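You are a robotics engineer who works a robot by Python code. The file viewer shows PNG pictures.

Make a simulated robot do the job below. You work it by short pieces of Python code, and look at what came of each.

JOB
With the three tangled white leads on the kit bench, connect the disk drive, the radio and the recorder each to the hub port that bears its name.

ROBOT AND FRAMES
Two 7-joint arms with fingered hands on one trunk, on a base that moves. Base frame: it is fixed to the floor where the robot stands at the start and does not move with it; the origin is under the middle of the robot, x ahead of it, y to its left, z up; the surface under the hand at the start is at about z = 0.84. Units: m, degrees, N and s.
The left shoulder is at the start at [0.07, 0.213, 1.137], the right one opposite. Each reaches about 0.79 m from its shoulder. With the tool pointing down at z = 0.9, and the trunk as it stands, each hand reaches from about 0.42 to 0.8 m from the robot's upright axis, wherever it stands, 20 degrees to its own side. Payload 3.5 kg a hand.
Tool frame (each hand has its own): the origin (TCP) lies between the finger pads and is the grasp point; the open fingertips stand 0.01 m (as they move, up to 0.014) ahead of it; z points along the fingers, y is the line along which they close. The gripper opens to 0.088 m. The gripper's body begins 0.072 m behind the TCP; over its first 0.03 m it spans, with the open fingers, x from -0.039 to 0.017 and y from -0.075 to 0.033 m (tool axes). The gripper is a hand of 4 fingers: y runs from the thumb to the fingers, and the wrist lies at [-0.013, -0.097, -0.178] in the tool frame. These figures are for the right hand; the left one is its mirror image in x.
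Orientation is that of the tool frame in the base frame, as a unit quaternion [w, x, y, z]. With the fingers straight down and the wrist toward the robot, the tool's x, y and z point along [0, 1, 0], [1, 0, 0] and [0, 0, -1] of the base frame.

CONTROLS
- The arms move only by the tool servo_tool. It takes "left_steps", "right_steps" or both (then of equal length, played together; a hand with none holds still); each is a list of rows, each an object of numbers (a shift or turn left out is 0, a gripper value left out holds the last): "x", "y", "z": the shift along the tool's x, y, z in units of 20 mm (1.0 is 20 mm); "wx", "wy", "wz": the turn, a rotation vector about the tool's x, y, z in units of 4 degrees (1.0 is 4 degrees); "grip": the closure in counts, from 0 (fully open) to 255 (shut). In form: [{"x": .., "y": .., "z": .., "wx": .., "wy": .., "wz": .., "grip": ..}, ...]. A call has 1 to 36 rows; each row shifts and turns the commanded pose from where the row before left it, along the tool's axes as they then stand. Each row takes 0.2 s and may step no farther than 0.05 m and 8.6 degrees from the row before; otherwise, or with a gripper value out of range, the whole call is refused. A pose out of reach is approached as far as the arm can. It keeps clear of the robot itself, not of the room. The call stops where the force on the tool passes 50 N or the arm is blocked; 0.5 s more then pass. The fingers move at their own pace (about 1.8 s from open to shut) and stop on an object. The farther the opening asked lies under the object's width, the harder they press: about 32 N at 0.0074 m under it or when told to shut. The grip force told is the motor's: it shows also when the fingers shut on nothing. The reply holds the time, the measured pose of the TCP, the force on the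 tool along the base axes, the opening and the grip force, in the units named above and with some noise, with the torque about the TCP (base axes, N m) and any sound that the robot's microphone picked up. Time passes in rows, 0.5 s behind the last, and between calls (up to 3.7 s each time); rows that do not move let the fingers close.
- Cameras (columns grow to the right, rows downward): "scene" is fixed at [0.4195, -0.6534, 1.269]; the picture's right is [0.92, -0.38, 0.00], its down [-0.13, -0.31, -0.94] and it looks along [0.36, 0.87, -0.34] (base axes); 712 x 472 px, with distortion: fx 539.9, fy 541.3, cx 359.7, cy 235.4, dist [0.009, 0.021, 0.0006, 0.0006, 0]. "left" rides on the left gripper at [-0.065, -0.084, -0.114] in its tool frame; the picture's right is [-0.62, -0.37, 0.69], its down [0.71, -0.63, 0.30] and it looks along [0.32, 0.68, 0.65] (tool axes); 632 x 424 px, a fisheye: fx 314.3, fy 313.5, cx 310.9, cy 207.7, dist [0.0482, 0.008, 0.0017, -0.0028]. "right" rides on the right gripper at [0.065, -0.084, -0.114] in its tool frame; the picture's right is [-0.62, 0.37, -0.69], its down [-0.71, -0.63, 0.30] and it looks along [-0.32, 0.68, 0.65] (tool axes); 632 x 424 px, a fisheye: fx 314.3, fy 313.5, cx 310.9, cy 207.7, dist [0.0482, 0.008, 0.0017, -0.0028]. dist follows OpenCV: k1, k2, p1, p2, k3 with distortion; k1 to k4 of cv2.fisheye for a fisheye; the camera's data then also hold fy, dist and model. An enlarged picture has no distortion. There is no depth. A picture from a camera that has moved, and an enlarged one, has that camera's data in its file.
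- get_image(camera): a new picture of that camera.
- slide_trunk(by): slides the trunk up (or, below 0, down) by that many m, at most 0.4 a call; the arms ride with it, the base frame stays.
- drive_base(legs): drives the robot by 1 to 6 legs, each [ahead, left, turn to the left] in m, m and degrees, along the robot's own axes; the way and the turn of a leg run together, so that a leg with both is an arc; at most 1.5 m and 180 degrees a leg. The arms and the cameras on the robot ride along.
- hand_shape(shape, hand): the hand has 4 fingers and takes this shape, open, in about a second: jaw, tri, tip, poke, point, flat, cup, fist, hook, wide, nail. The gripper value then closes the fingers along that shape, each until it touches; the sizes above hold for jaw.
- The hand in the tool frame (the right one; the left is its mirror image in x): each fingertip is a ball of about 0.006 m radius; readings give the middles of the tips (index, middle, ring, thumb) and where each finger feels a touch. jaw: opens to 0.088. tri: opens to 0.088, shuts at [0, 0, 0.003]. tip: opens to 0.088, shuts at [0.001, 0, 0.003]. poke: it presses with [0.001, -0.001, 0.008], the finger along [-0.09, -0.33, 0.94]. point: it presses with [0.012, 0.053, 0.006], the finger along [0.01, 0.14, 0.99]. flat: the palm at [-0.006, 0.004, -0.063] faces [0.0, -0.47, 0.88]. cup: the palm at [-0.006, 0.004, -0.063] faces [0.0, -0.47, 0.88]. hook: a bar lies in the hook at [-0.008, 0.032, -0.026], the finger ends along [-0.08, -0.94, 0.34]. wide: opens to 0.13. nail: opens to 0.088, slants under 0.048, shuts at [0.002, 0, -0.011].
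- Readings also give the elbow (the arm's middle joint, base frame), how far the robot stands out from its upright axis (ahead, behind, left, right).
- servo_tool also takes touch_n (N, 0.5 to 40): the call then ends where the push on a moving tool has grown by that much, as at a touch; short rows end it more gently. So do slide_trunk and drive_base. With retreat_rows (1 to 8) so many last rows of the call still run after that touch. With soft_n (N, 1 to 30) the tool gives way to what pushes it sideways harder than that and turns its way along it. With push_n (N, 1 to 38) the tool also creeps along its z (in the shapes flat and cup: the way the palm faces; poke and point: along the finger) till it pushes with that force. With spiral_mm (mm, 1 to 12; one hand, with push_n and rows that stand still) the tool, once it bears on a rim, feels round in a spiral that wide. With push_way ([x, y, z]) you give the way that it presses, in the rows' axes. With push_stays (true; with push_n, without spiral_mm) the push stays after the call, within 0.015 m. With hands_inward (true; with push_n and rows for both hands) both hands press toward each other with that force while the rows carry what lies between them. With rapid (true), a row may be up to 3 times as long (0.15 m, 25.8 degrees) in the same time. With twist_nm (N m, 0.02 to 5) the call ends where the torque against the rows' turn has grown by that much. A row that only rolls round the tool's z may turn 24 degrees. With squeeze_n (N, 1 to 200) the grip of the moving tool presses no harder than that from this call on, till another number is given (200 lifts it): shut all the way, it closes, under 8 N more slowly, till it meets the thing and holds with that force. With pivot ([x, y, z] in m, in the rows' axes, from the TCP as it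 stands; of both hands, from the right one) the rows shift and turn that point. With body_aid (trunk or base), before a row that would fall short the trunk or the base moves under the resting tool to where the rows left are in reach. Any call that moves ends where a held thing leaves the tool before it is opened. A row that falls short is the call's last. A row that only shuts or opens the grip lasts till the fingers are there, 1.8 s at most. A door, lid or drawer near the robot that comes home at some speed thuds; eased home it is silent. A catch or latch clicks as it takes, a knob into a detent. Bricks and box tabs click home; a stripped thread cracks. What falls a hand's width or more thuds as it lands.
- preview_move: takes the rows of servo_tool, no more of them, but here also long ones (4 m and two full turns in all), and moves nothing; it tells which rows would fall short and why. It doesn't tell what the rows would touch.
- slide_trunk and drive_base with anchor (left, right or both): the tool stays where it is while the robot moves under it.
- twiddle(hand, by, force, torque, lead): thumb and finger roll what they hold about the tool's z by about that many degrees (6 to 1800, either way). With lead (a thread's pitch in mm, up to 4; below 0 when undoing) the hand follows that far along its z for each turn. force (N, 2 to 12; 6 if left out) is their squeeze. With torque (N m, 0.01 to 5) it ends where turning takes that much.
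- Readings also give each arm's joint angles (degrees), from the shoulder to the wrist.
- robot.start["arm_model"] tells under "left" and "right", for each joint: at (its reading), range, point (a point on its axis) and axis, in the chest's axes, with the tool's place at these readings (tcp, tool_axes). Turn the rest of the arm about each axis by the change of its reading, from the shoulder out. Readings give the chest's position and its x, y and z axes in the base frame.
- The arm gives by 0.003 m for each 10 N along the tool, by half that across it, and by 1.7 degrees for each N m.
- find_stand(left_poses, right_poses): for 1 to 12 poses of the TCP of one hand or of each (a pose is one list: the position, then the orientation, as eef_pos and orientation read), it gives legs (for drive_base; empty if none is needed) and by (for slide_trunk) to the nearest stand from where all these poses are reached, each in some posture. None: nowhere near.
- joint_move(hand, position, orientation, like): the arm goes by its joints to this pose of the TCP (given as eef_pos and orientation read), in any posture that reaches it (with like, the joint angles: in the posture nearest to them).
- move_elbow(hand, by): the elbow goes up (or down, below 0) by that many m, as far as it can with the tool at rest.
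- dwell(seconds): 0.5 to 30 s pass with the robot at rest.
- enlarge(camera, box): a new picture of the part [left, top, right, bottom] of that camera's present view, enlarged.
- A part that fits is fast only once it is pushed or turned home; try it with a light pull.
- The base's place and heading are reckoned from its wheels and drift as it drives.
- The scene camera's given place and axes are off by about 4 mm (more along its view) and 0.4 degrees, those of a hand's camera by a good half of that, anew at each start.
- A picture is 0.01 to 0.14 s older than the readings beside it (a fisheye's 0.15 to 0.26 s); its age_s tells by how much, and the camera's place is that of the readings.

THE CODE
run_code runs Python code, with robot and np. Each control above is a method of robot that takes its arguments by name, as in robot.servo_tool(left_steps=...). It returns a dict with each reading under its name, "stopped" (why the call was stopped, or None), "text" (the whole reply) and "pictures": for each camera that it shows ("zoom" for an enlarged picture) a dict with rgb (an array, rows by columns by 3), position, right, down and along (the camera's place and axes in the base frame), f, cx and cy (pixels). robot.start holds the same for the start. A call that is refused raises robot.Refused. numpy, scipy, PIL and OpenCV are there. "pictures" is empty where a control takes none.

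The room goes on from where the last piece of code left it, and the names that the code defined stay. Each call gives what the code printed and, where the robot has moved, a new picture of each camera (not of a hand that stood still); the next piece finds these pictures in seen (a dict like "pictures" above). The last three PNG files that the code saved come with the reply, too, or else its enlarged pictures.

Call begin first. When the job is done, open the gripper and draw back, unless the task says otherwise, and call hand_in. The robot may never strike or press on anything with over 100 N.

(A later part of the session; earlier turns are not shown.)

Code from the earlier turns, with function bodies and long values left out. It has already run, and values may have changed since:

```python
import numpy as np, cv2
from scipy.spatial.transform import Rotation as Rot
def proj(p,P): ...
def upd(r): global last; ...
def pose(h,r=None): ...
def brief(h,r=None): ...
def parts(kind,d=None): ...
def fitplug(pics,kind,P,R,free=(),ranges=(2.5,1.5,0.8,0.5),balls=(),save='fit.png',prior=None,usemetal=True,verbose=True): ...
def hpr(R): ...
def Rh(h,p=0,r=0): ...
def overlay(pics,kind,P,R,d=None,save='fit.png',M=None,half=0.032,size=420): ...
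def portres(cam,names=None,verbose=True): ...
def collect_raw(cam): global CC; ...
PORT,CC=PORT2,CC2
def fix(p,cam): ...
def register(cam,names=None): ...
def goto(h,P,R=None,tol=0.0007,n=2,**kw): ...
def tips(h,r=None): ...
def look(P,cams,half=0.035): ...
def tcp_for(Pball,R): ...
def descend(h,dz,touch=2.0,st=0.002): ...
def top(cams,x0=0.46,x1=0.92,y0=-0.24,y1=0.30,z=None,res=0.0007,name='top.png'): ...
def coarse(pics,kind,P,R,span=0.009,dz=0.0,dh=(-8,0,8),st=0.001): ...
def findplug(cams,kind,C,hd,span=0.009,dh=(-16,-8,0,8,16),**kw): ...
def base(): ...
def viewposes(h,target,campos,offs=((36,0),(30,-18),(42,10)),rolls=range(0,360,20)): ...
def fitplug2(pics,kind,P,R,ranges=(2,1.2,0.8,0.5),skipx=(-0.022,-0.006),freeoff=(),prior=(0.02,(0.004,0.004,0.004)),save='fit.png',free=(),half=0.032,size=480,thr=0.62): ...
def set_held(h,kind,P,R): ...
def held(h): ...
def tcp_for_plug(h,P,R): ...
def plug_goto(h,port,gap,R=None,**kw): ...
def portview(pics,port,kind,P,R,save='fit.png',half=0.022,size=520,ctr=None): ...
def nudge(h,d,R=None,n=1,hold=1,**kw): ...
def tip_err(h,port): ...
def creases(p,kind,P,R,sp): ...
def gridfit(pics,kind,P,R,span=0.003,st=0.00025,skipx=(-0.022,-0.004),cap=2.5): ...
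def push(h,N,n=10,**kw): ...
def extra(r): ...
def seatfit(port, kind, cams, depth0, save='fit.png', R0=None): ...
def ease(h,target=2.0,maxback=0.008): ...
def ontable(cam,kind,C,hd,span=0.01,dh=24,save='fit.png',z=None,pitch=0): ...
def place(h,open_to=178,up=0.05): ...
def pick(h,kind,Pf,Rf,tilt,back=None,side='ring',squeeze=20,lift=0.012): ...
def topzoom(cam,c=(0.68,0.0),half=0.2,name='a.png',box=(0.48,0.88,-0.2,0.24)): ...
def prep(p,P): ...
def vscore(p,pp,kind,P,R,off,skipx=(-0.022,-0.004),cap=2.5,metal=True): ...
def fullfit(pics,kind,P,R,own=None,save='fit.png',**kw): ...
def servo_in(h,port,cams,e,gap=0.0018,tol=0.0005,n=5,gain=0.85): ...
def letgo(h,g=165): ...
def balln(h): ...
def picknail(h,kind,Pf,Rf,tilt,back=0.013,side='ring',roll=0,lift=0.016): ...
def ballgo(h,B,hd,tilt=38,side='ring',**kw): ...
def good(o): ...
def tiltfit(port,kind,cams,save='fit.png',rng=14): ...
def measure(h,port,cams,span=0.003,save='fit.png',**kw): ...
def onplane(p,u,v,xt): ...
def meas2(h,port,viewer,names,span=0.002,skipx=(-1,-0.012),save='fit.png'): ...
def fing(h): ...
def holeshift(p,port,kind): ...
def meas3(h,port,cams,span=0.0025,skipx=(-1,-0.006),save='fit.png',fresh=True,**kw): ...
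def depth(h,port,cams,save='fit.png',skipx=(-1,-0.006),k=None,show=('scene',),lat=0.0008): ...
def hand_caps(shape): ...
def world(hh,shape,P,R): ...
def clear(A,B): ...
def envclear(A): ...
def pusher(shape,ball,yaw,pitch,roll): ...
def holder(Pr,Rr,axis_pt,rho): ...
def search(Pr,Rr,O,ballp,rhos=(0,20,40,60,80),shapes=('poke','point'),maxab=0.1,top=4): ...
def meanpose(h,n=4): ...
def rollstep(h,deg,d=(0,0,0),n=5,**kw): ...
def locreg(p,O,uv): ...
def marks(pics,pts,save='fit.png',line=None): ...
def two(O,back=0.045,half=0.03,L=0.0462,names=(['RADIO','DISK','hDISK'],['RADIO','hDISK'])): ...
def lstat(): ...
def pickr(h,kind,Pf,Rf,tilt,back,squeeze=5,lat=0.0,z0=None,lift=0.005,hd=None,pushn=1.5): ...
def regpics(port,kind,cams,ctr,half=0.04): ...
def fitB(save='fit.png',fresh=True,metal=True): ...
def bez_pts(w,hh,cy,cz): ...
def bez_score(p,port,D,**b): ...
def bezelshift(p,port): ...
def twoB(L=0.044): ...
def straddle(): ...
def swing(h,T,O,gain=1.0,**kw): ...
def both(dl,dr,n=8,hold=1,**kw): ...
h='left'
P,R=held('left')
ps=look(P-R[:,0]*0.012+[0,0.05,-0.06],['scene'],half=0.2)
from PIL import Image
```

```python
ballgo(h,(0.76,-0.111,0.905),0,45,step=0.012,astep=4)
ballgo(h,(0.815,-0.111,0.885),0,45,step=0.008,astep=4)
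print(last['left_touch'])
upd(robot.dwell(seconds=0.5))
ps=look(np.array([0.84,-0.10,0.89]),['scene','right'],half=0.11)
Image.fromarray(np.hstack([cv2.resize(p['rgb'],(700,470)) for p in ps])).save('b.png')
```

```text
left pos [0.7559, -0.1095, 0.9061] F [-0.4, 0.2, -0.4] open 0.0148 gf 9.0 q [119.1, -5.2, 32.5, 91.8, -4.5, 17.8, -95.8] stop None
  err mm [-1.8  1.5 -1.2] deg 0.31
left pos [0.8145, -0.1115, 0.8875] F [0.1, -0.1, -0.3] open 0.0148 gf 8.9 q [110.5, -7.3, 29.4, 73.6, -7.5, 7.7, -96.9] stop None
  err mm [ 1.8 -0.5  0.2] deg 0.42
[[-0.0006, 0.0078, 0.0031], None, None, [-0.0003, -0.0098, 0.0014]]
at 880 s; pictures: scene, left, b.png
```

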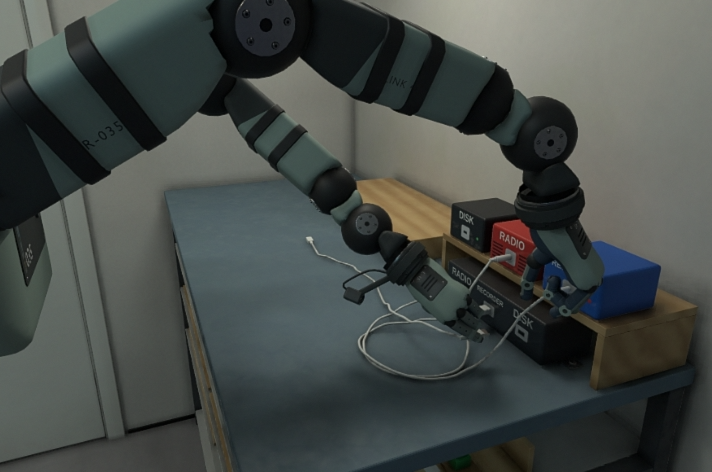

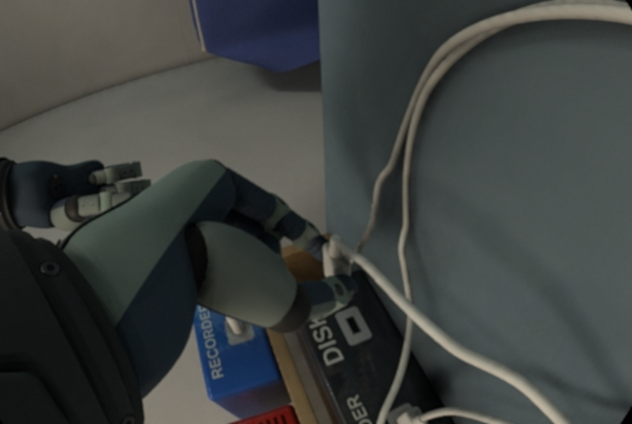

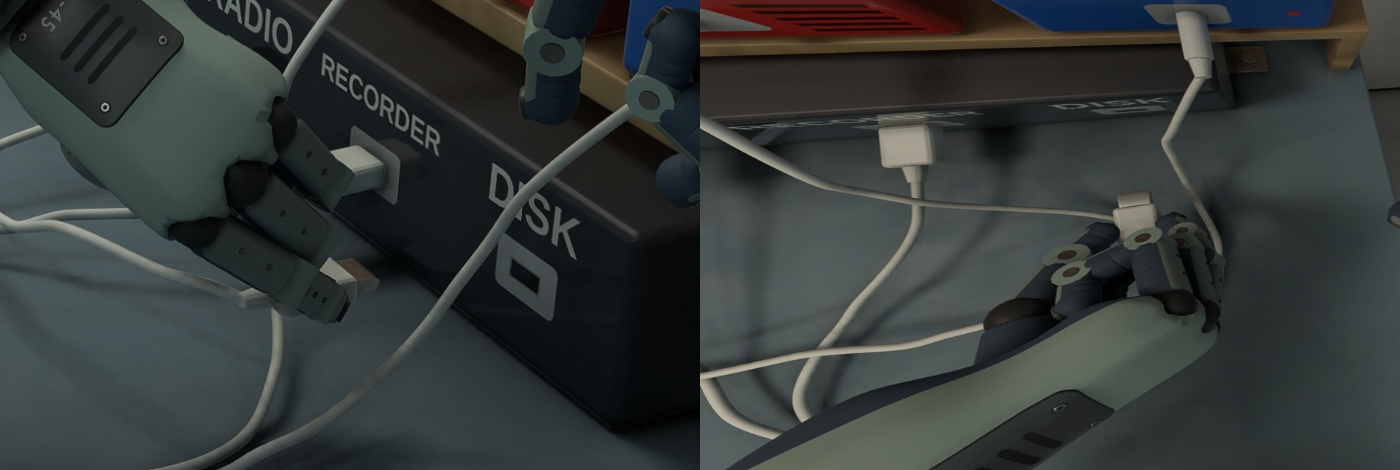

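```python
ballgo(h,(0.848,-0.111,0.874),0,45,step=0.005,astep=4)
upd(robot.dwell(seconds=0.7)); print(last['left_touch'])
P,R=held(h); print('model',P,hpr(R))
pics=regpics('hDISK','A',['right','scene','left'],PORT['hDISK']-[0.025,0,0],half=0.05)
P,R=fullfit(pics,'A',P,R,own='left',skipx=(-1,-0.008))
```

```text
left pos [0.8472, -0.1088, 0.875] F [0.0, -0.4, -0.9] open 0.0148 gf 9.2 q [104.0, -9.1, 27.6, 60.2, -8.6, 0.7, -97.2] stop None
  err mm [ 1.5  2.2 -1.3] deg 0.27
[[-0.0001, 0.0076, 0.0037], None, None, [-0.0002, -0.0091, 0.0018]]
model [ 0.8616 -0.1103  0.8714] [-0.0116 -0.1203 -0.1317]
    right hole shift mm [2.33 0.71] contrast 20
    left hole shift mm [-0.86 -0.42] contrast 16
P [ 0.8619 -0.1094  0.8725] hpr [ 0.1 -5.3  2.9] score 0.56
at 882 s; pictures: scene, left, fit.png
```

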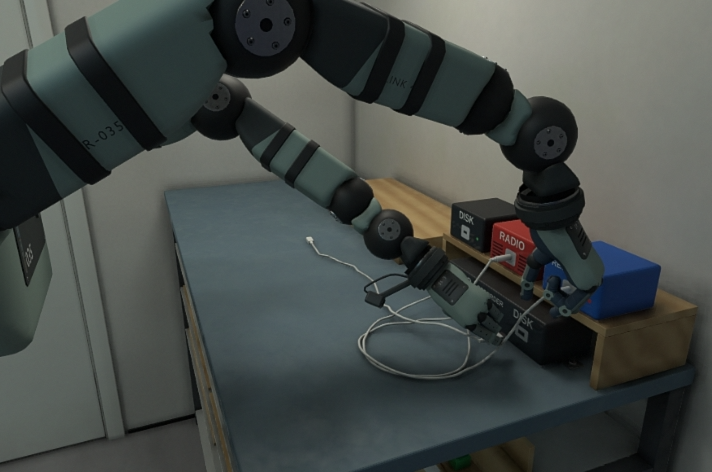

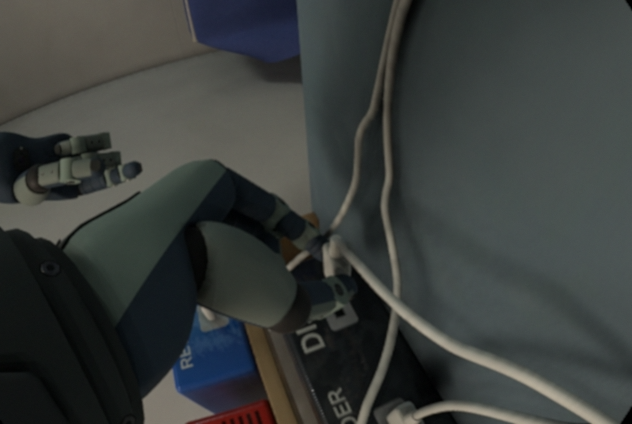

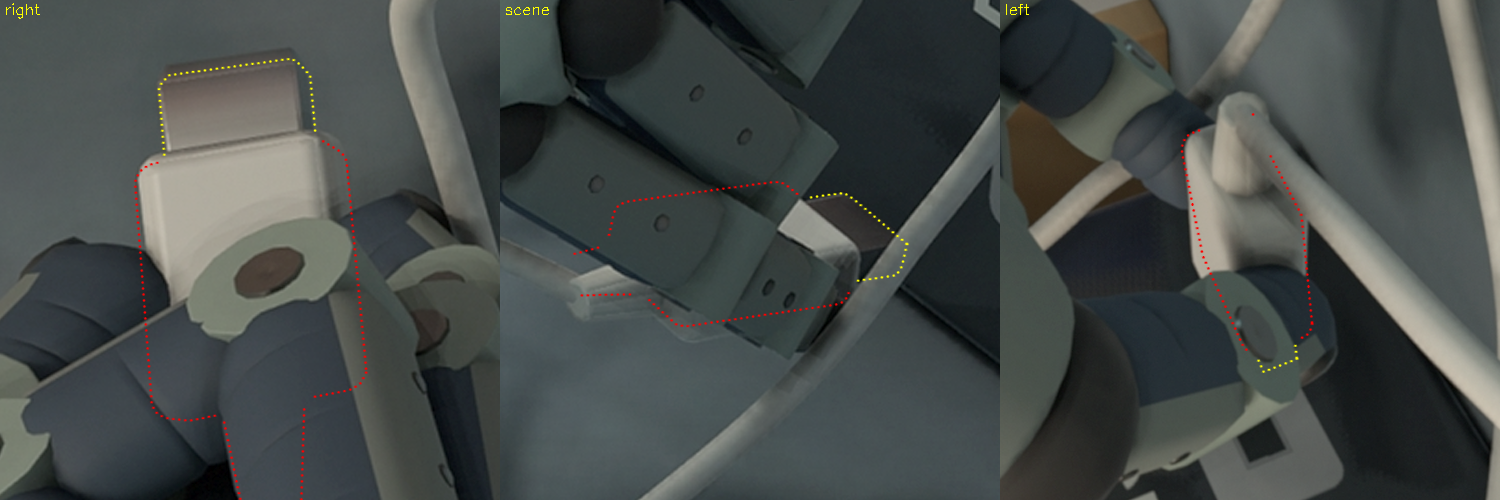

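```python
P0,R0=held(h)
P,R=fullfit(pics,'A',P0+[0,0,0.001],R0,own='left')
```

```text
P [ 0.8618 -0.1094  0.8727] hpr [ 0.1 -4.6  1.4] score 0.52
at 882 s; pictures: fit.png
```

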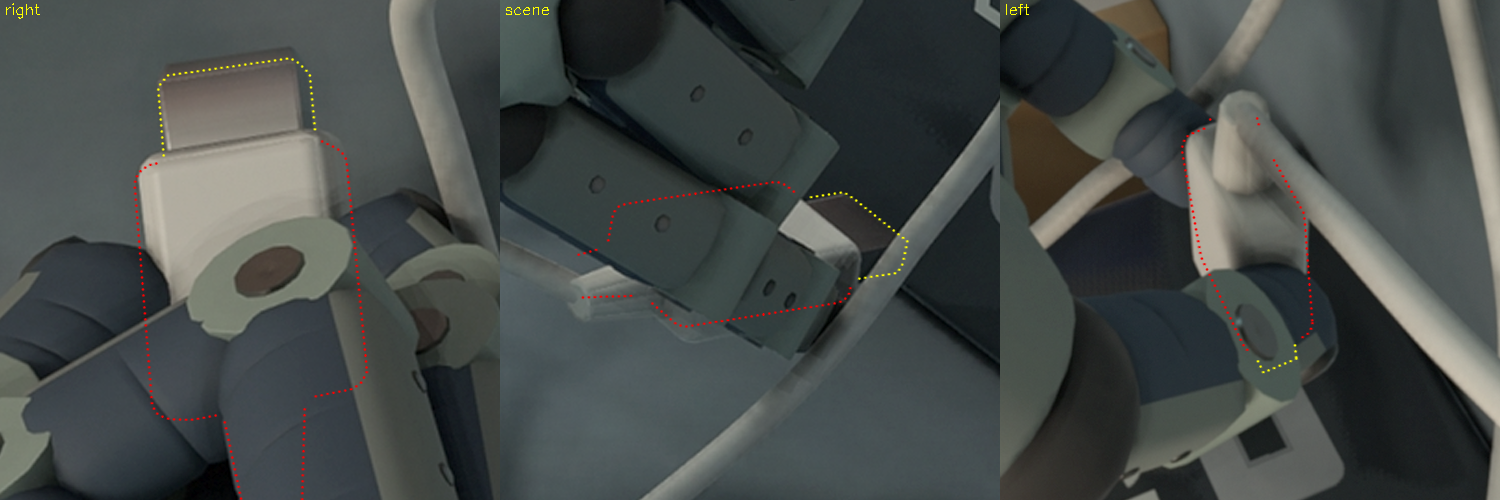

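```python
R1=Rh(0,0,0)
P1,s=gridfit([p for p in pics if p['cam']!='left'],'A',P,R1,span=0.003,st=0.0002); print(P1,s)
overlay(pics,'A',P1,R1,save='fit.png',size=500)
portview(pics,'hDISK','A',P1,R1,save='b.png',size=500,half=0.018,ctr=PORT['hDISK'])
```

```text
[ 0.8622 -0.1092  0.8719] 0.37588980994406984
at 882 s; pictures: fit.png, b.png
```

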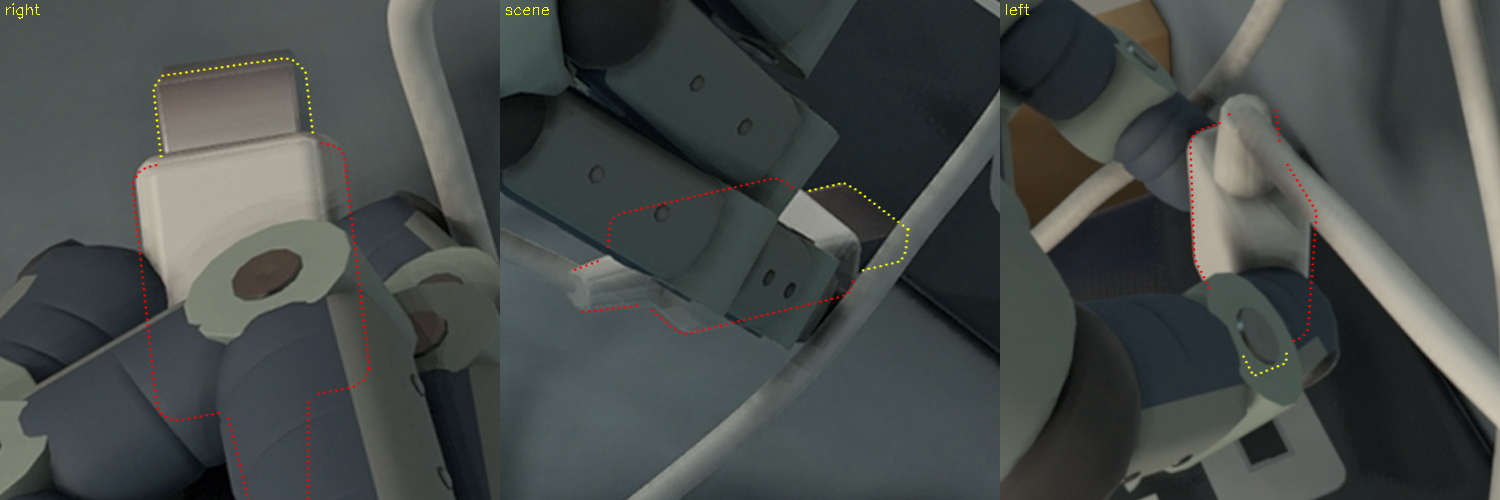

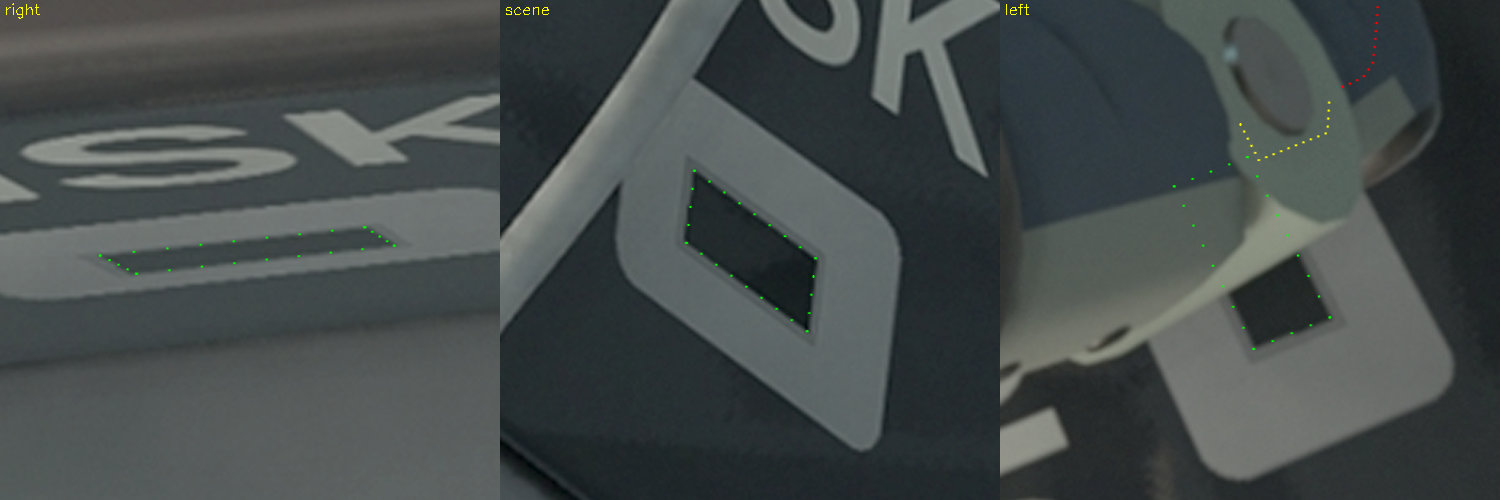

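```python
set_held(h,'A',P1,R1)
plug_goto(h,'hDISK',0.0045,step=0.005,n=0); extra(last)
upd(robot.dwell(seconds=0.7))
e=meas3(h,'hDISK',['right','scene'],skipx=(-0.022,-0.005))
```

```text
left pos [0.8674, -0.1137, 0.876] F [-0.5, 0.5, -0.7] open 0.0148 gf 9.0 q [99.8, -10.9, 27.1, 50.0, -8.6, -5.0, -96.7] stop None
  err mm [-0.5 -1.8  2.5] deg 0.11
    right hole shift mm [2.37 0.71] contrast 15
    scene hole shift mm [ 0.11 -0.3 ] contrast 20
  tip err mm [-4.86 -2.09  0.85] hpr [ 0. -0.  0.] score 0.38
at 884 s; pictures: scene, left, fit.png
```

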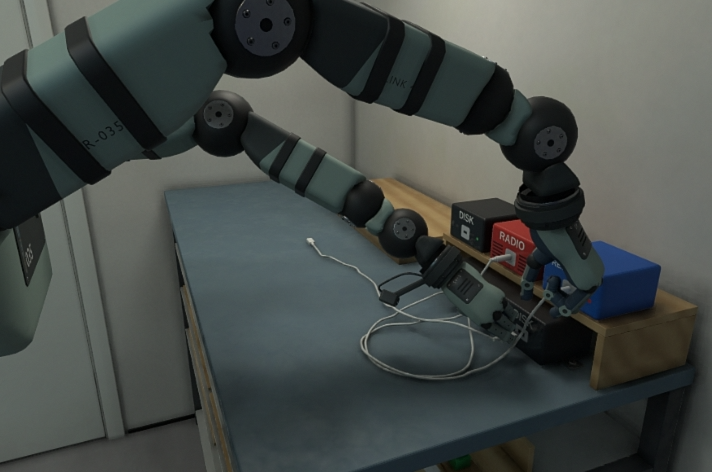

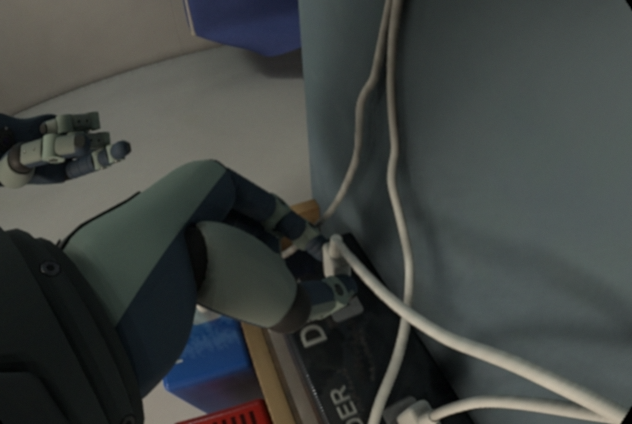

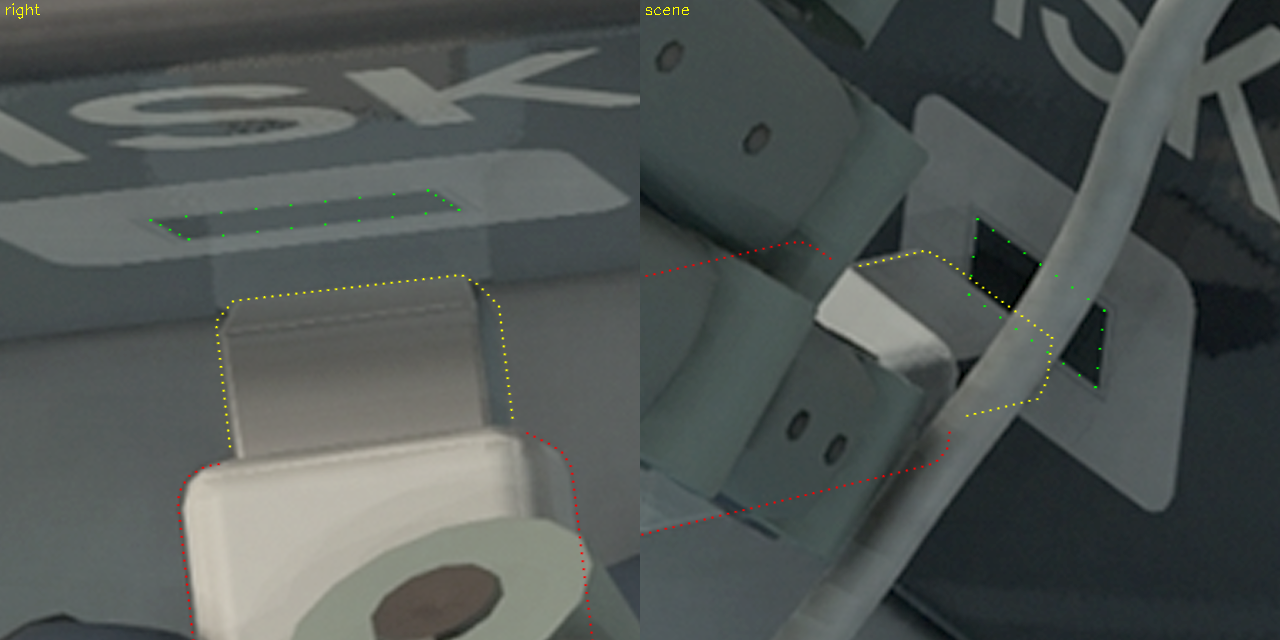

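```python
nudge(h,[0.0015,0.0021,-0.0009],n=2); upd(robot.dwell(seconds=0.6))
e=meas3(h,'hDISK',['right','scene'],skipx=(-0.022,-0.005))
```

```text
moved mm [ 2.1  2.  -2.1] asked [ 1.5  2.1 -0.9] F [-0.3, -0.3, -0.6] chest z 1.1338 
    right hole shift mm [2.46 0.7 ] contrast 12
    scene hole shift mm [ 0.16 -0.2 ] contrast 18
  tip err mm [-3.51  0.01  0.05] hpr [ 0. -0. -0.] score 0.45
at 886 s; pictures: scene, fit.png
```

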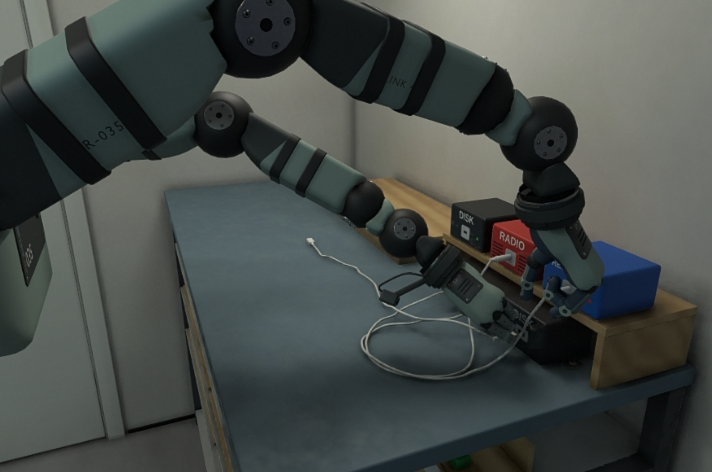

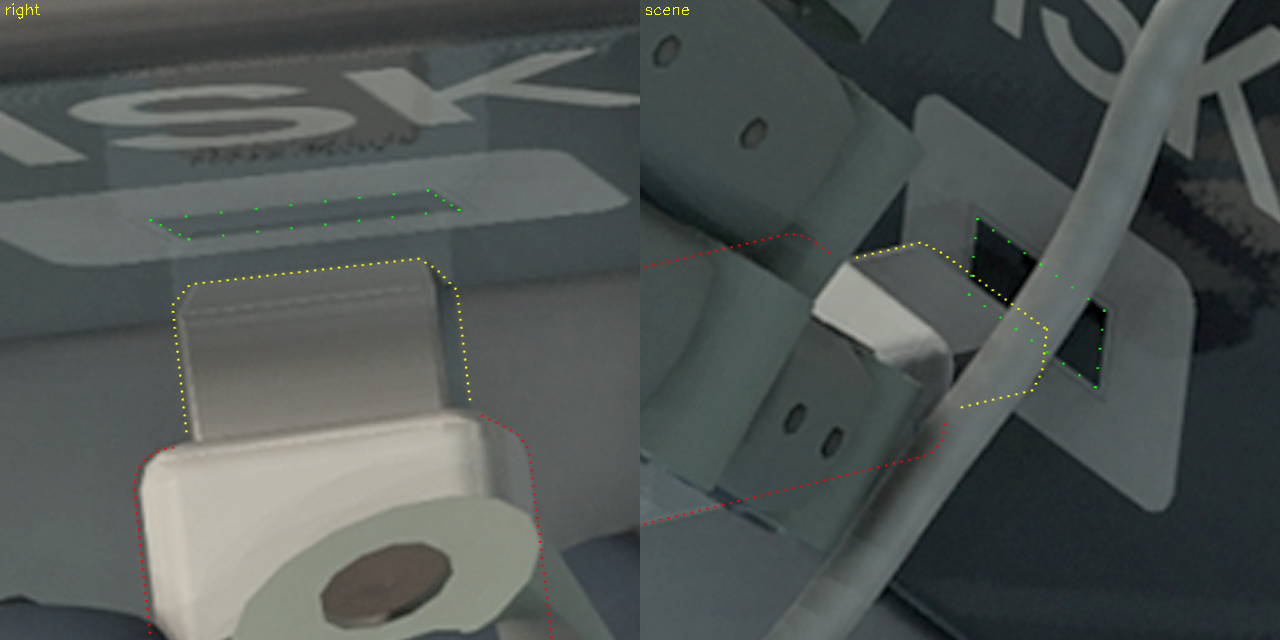

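```python
nudge(h,[0.007,0,0],n=7,touch_n=3); extra(last); upd(robot.dwell(seconds=0.5)); brief(h); print(last['left_touch'])
P,R=held(h); print(tip_err(h,'hDISK')*1000)
pics=regpics('hDISK','A',['right','scene'],PORT['hDISK']-[0.008,0,0]); portview(pics,'hDISK','A',P,R,save='fit.png',size=640)
```

```text
moved mm [4.  0.5 0.2] asked [7. 0. 0.] F [-2.4, 0.1, 0.3] chest z 1.1339 
left pos [0.8735, -0.1113, 0.8741] F [-2.7, 0.5, 0.3] open 0.0131 gf 16.7 q [98.2, -11.1, 26.8, 46.5, -9.0, -7.1, -96.8] stop None
[[-0.0012, 0.0084, 0.0027], None, None, [0.0006, -0.0089, 0.0022]]
[0.4939 0.3694 0.2507]
    right hole shift mm [2.27 0.54] contrast 9
at 889 s; pictures: scene, left, fit.png
```

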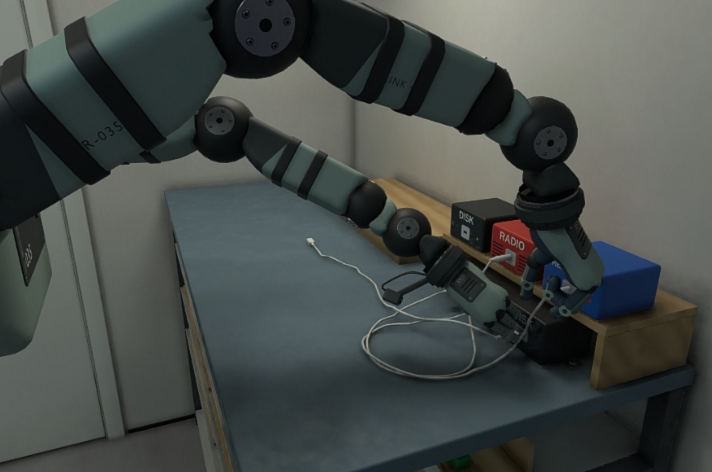

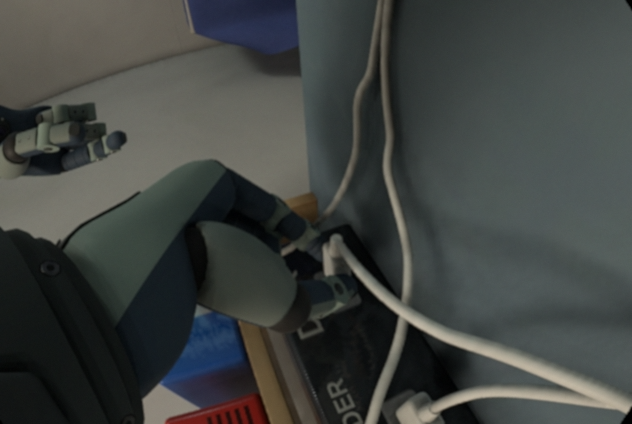

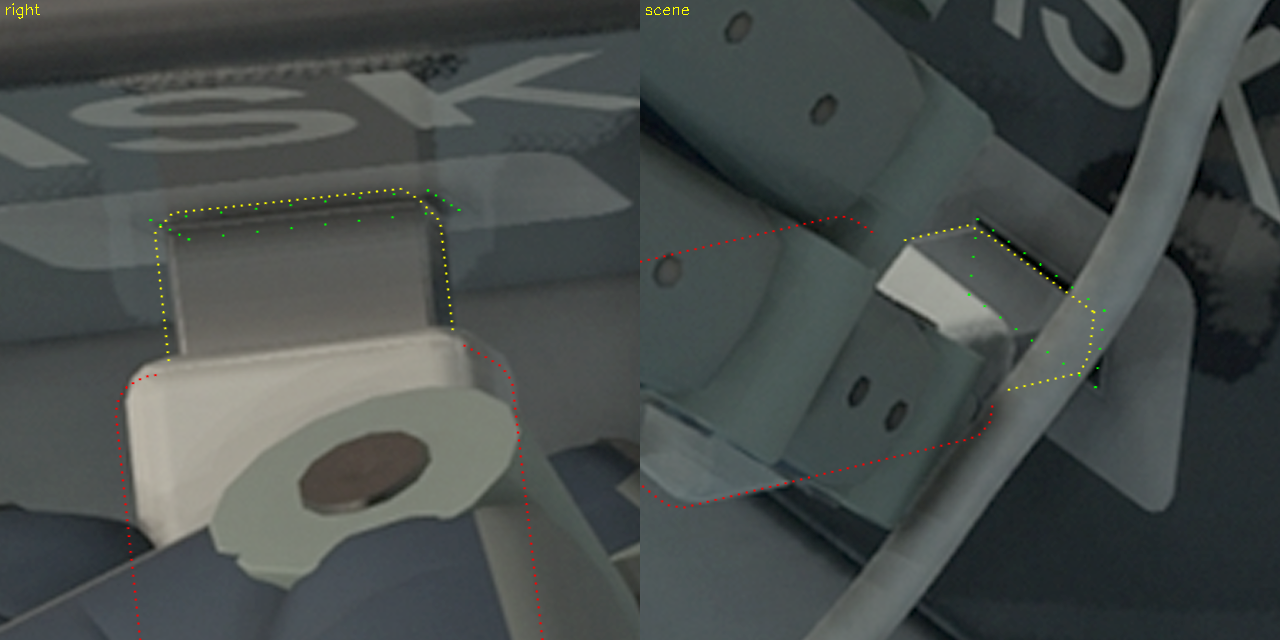

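```python
push(h,8,n=6,squeeze_n=30); print(last['left_touch'])
P,R=held(h); print(tip_err(h,'hDISK')*1000)
pics=look(PORT['hDISK']-[0.008,0,0],['right','scene'],half=0.04)
pics[0]=dict(pics[0],cx=pics[0]['cx']+2.35*pics[0]['f']/np.linalg.norm(PORT['hDISK']-pics[0]['position'])/1000,cy=pics[0]['cy']+0.7*pics[0]['f']/np.linalg.norm(PORT['hDISK']-pics[0]['position'])/1000)
portview(pics,'hDISK','A',P,R,save='fit.png',size=640)
```

```text
moved mm [ 4.8 -0.2 -0.5]
left pos [0.8783, -0.1115, 0.8736] F [-7.3, -0.8, 0.2] open 0.0092 gf 29.9 q [96.8, -11.6, 26.7, 43.4, -9.1, -8.9, -96.7] stop None
[[-0.0007, 0.009, 0.0033], None, None, [-0.0024, -0.0086, 0.0015]]
[ 5.2869  0.1023 -0.3138]
at 890 s; pictures: scene, left, fit.png
```

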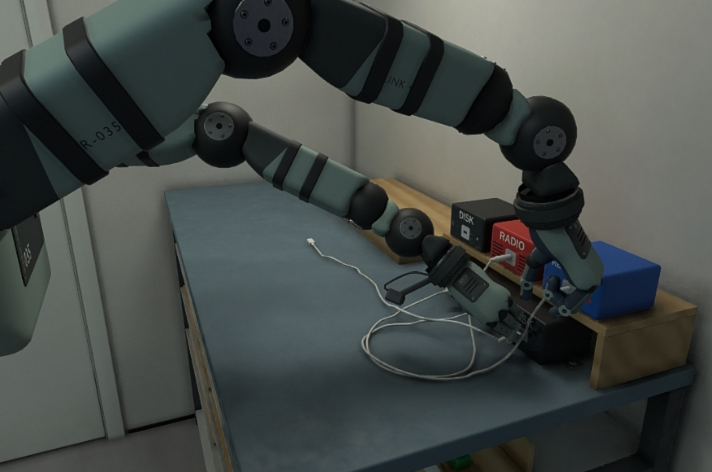

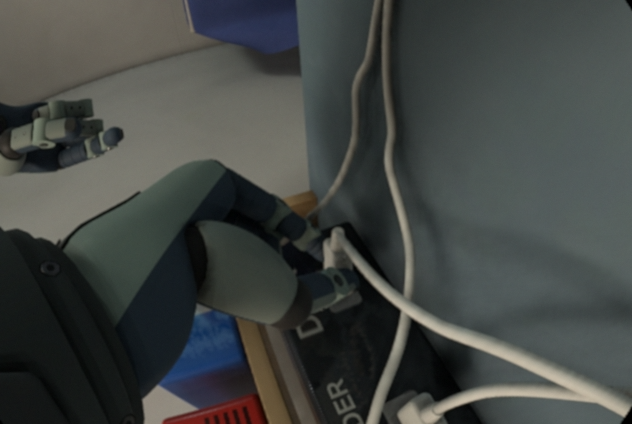

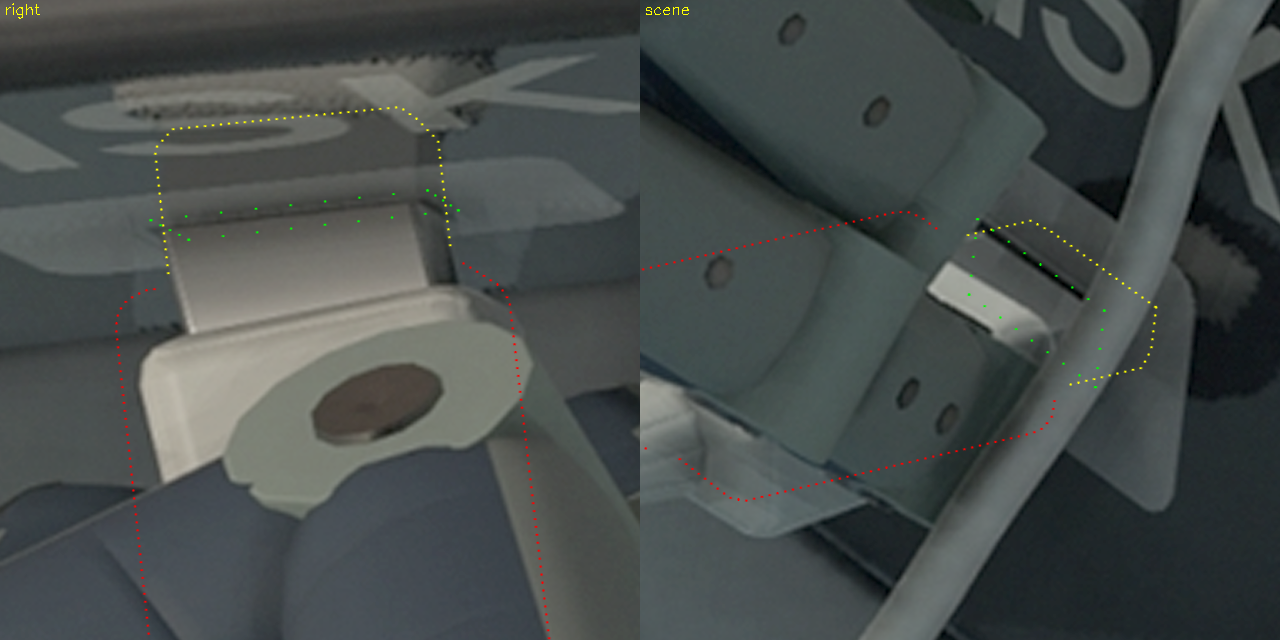

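```python
def rsh(p,port,dx,dy):
    s=p['f']/np.linalg.norm(PORT[port]-p['position'])/1000; return dict(p,cx=p['cx']+dx*s,cy=p['cy']+dy*s)
def infit(pics,port,kind,skipx=(-0.022,-0.005),save='fit.png',hds=np.arange(-12,12.1,1),pts=np.arange(-8,8.1,2),gaps=np.arange(0,0.0101,0.0002),size=640):
    # plug pivoting at the port's mouth: search heading, pitch, gap (body only)
    O=PORT[port]; pp=[prep(p,O) for p in pics]; best=[]
    lat=np.array([[0,a,b] for a in (-0.0003,0,0.0003) for b in (-0.0003,0,0.0003)])
    for hd in hds:
        for pt in pts:
            R=Rh(hd,pt); P=O-R[:,0]*0.005
            D=((0.005-gaps)[:,None,None]*R[:,0][None,None]+lat[None]).reshape(-1,3)
            t=sum(vscore(p,q,kind,P,R,proj(p,P+D)-proj(p,P),skipx=skipx,metal=False) for p,q in zip(pics,pp)); j=int(np.argmax(t))
            best.append((t[j],hd,pt,gaps[j//9],j%9))
    best.sort(reverse=True)
    for b in best[:4]: print('  score %.2f heading %g pitch %g gap %.1f'%(b[0]/len(pics),b[1],b[2],b[3]*1000),lat[b[4]]*1000)
    s,hd,pt,g,l=best[0]; R=Rh(hd,pt); P=O-R[:,0]*g+lat[l]
    portview(pics,port,kind,P,R,save=save,size=size,half=0.03,ctr=O-[0.016,0,0]); return P,R
pics=look(PORT['hDISK']-[0.016,0,0],['right','scene'],half=0.045); pics[0]=rsh(pics[0],'hDISK',2.1,0.95)
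P,R=infit(pics,'hDISK','A',skipx=(-0.022,-0.009)); brief(h)
```

```text
score 0.36 heading 6 pitch 2 gap 5.6 [ 0.   0.3 -0.3]
  score 0.33 heading 7 pitch 2 gap 6.0 [0.  0.3 0. ]
  score 0.32 heading 4 pitch 4 gap 5.0 [ 0.  -0.3  0.3]
  score 0.32 heading 9 pitch 0 gap 7.6 [0.  0.3 0. ]
left pos [0.8783, -0.1115, 0.8736] F [-7.3, -0.8, 0.2] open 0.0092 gf 29.9 q [96.8, -11.6, 26.7, 43.4, -9.1, -8.9, -96.7] stop None
at 890 s; pictures: fit.png
```

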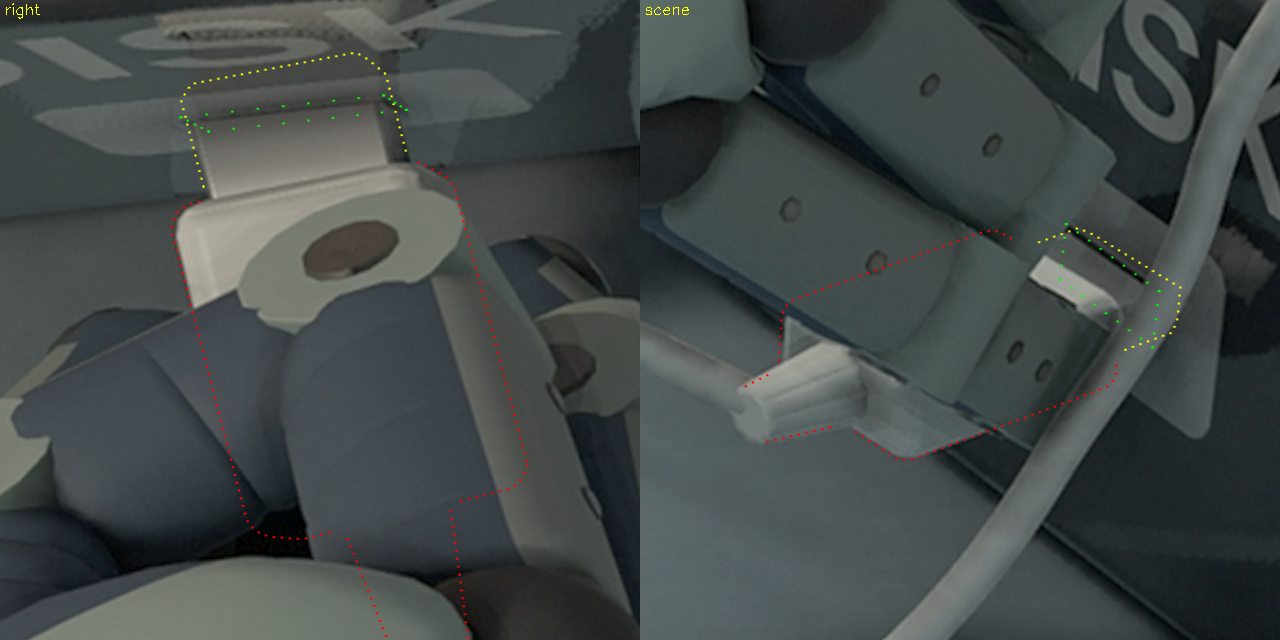

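```python
nudge(h,[-0.0005,0.0022,0.0005],n=3); upd(robot.dwell(seconds=0.5)); brief(h); print(last['left_touch'])
pics=look(PORT['hDISK']-[0.016,0,0],['right','scene'],half=0.045); pics[0]=rsh(pics[0],'hDISK',2.1,0.95)
P,R=infit(pics,'hDISK','A',skipx=(-0.022,-0.009))
```

```text
moved mm [-0.5  1.1  1.4] asked [-0.5  2.2  0.5] F [-4.0, -3.2, 1.0] chest z 1.1334 
left pos [0.8778, -0.1103, 0.875] F [-5.4, -2.6, 1.0] open 0.0093 gf 29.6 q [97.1, -11.3, 26.6, 44.1, -9.4, -8.6, -96.8] stop None
[[0.0, 0.0082, 0.0037], None, None, [-0.0022, -0.0077, 0.0021]]
  score 0.31 heading 3 pitch 2 gap 5.0 [ 0.   0.  -0.3]
  score 0.31 heading 6 pitch 0 gap 6.0 [ 0.   0.3 -0.3]
  score 0.30 heading 1 pitch 4 gap 4.0 [0. 0. 0.]
  score 0.30 heading 5 pitch 2 gap 5.6 [0.  0.3 0.3]
at 892 s; pictures: scene, fit.png
```

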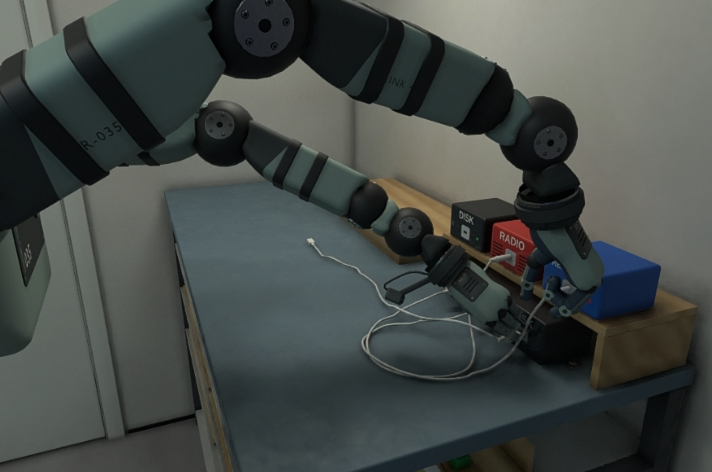

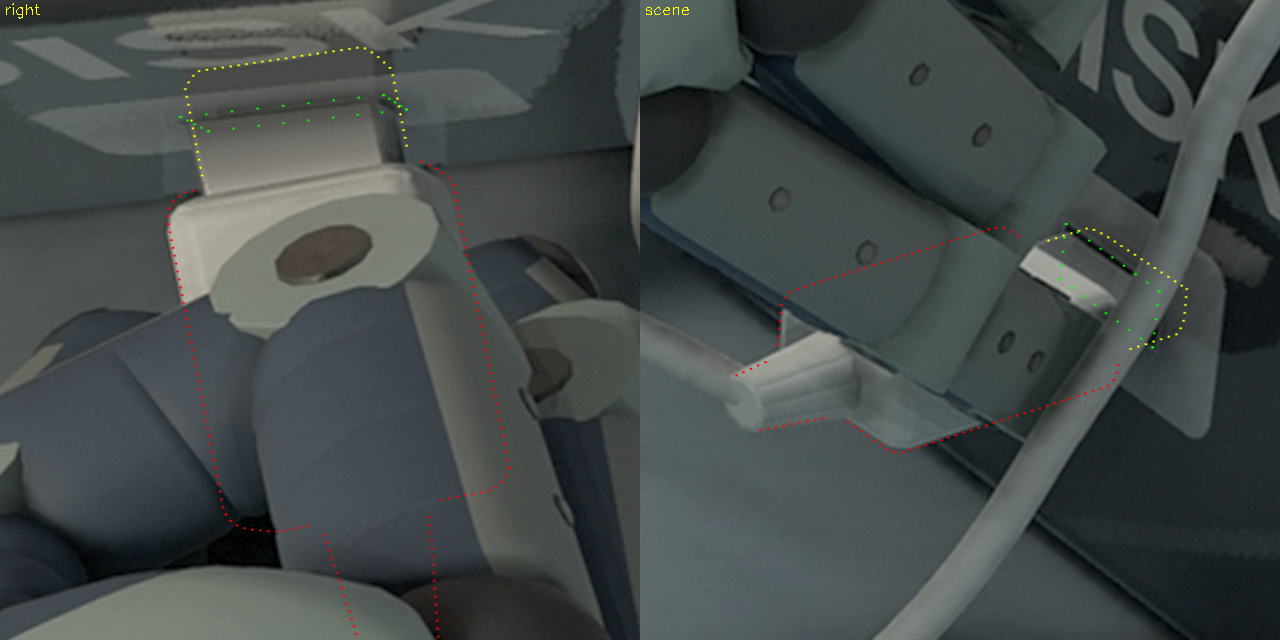

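```python
Pt,Rt=pose(h); O=PORT['hDISK']; Q=Rot.from_euler('z',-3,degrees=True).as_matrix()
nudge(h,O+Q@(Pt-O)-Pt,R=Q@Rt,n=3); print(last['left_touch'])
push(h,15,n=10); print(last['left_touch'])
pics=look(PORT['hDISK']-[0.016,0,0],['right','scene'],half=0.045); pics[0]=rsh(pics[0],'hDISK',2.1,0.95)
P,R=infit(pics,'hDISK','A',skipx=(-0.022,-0.009))
```

```text
moved mm [0.1 0.  1.1] asked [0.1 1.  0. ] F [-6.1, -2.4, 1.0] chest z 1.1335 
[[-0.0002, 0.0098, 0.0042], None, None, [-0.0014, -0.0074, 0.0017]]
  moved mm [ 3.6 -1.3  0.3]
left pos [0.8815, -0.1116, 0.8764] F [-14.7, -0.5, 2.7] open 0.0085 gf 30.2 q [93.8, -11.5, 26.1, 36.9, -12.3, -14.8, -98.2] stop None
[[-0.0008, 0.0114, 0.0032], None, None, [-0.0044, -0.006, 0.0022]]
  score 0.39 heading 9 pitch 2 gap 3.2 [0. 0. 0.]
  score 0.38 heading 10 pitch 2 gap 3.4 [0.  0.3 0.3]
  score 0.37 heading 8 pitch 2 gap 2.8 [ 0.  -0.3 -0.3]
  score 0.36 heading 11 pitch 0 gap 4.4 [ 0.  -0.3  0. ]
at 895 s; pictures: scene, left, fit.png
```

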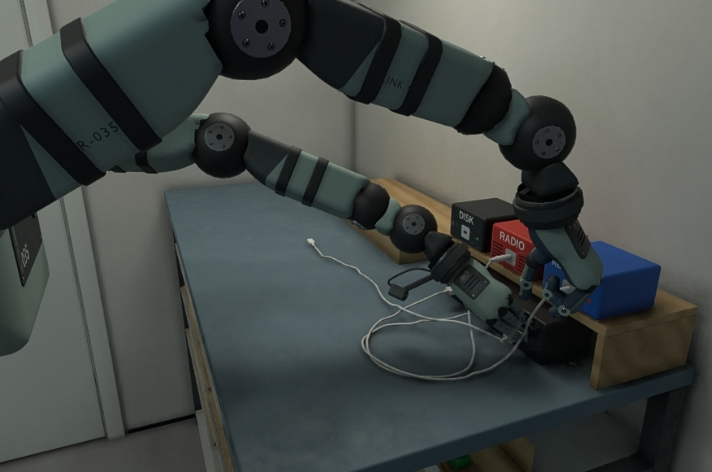

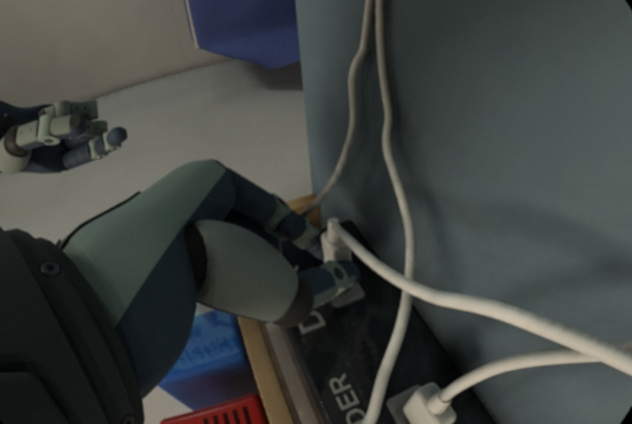

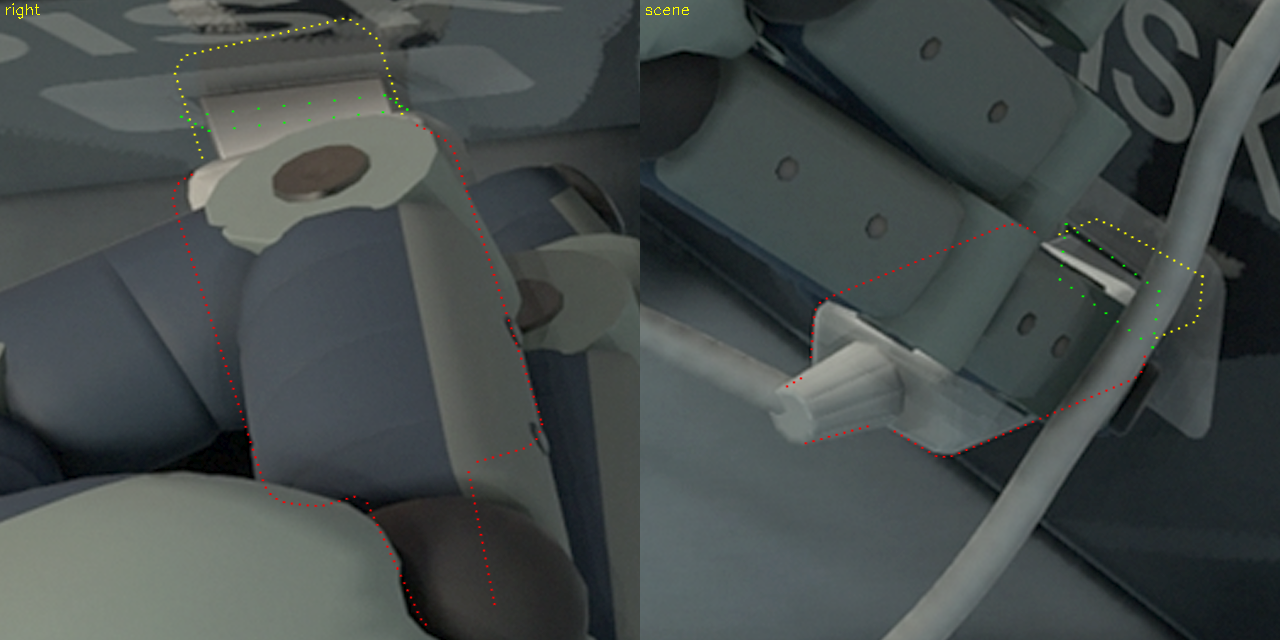

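```python
nudge(h,[-0.0012,0.003,-0.0003],n=4); upd(robot.dwell(seconds=0.5)); brief(h); print(last['left_touch']); extra(last)
pics=regpics('hDISK','A',['right','scene'],PORT['hDISK']-[0.016,0,0],half=0.045)
P,R=infit(pics,'hDISK','A',skipx=(-0.022,-0.009))
```

```text
moved mm [-0.4  1.9 -0.1] asked [-1.2  3.  -0.3] F [-11.9, -2.8, 2.1] chest z 1.1335 
left pos [0.8812, -0.1096, 0.8762] F [-12.3, -3.7, 2.2] open 0.0087 gf 29.9 q [94.2, -11.1, 26.0, 38.0, -12.6, -14.2, -98.3] stop None
[[0.0001, 0.0119, 0.0039], None, None, [-0.0051, -0.0039, 0.0018]]
    right hole shift mm [ 2.48 -2.17] contrast 5
  score 0.33 heading 12 pitch 0 gap 4.4 [ 0.  -0.3  0. ]
  score 0.32 heading 11 pitch 2 gap 3.6 [0.  0.3 0.3]
  score 0.31 heading 10 pitch 2 gap 3.6 [ 0.  -0.3  0.3]
  score 0.30 heading 9 pitch 4 gap 2.4 [0.  0.3 0.3]
at 897 s; pictures: scene, fit.png
```

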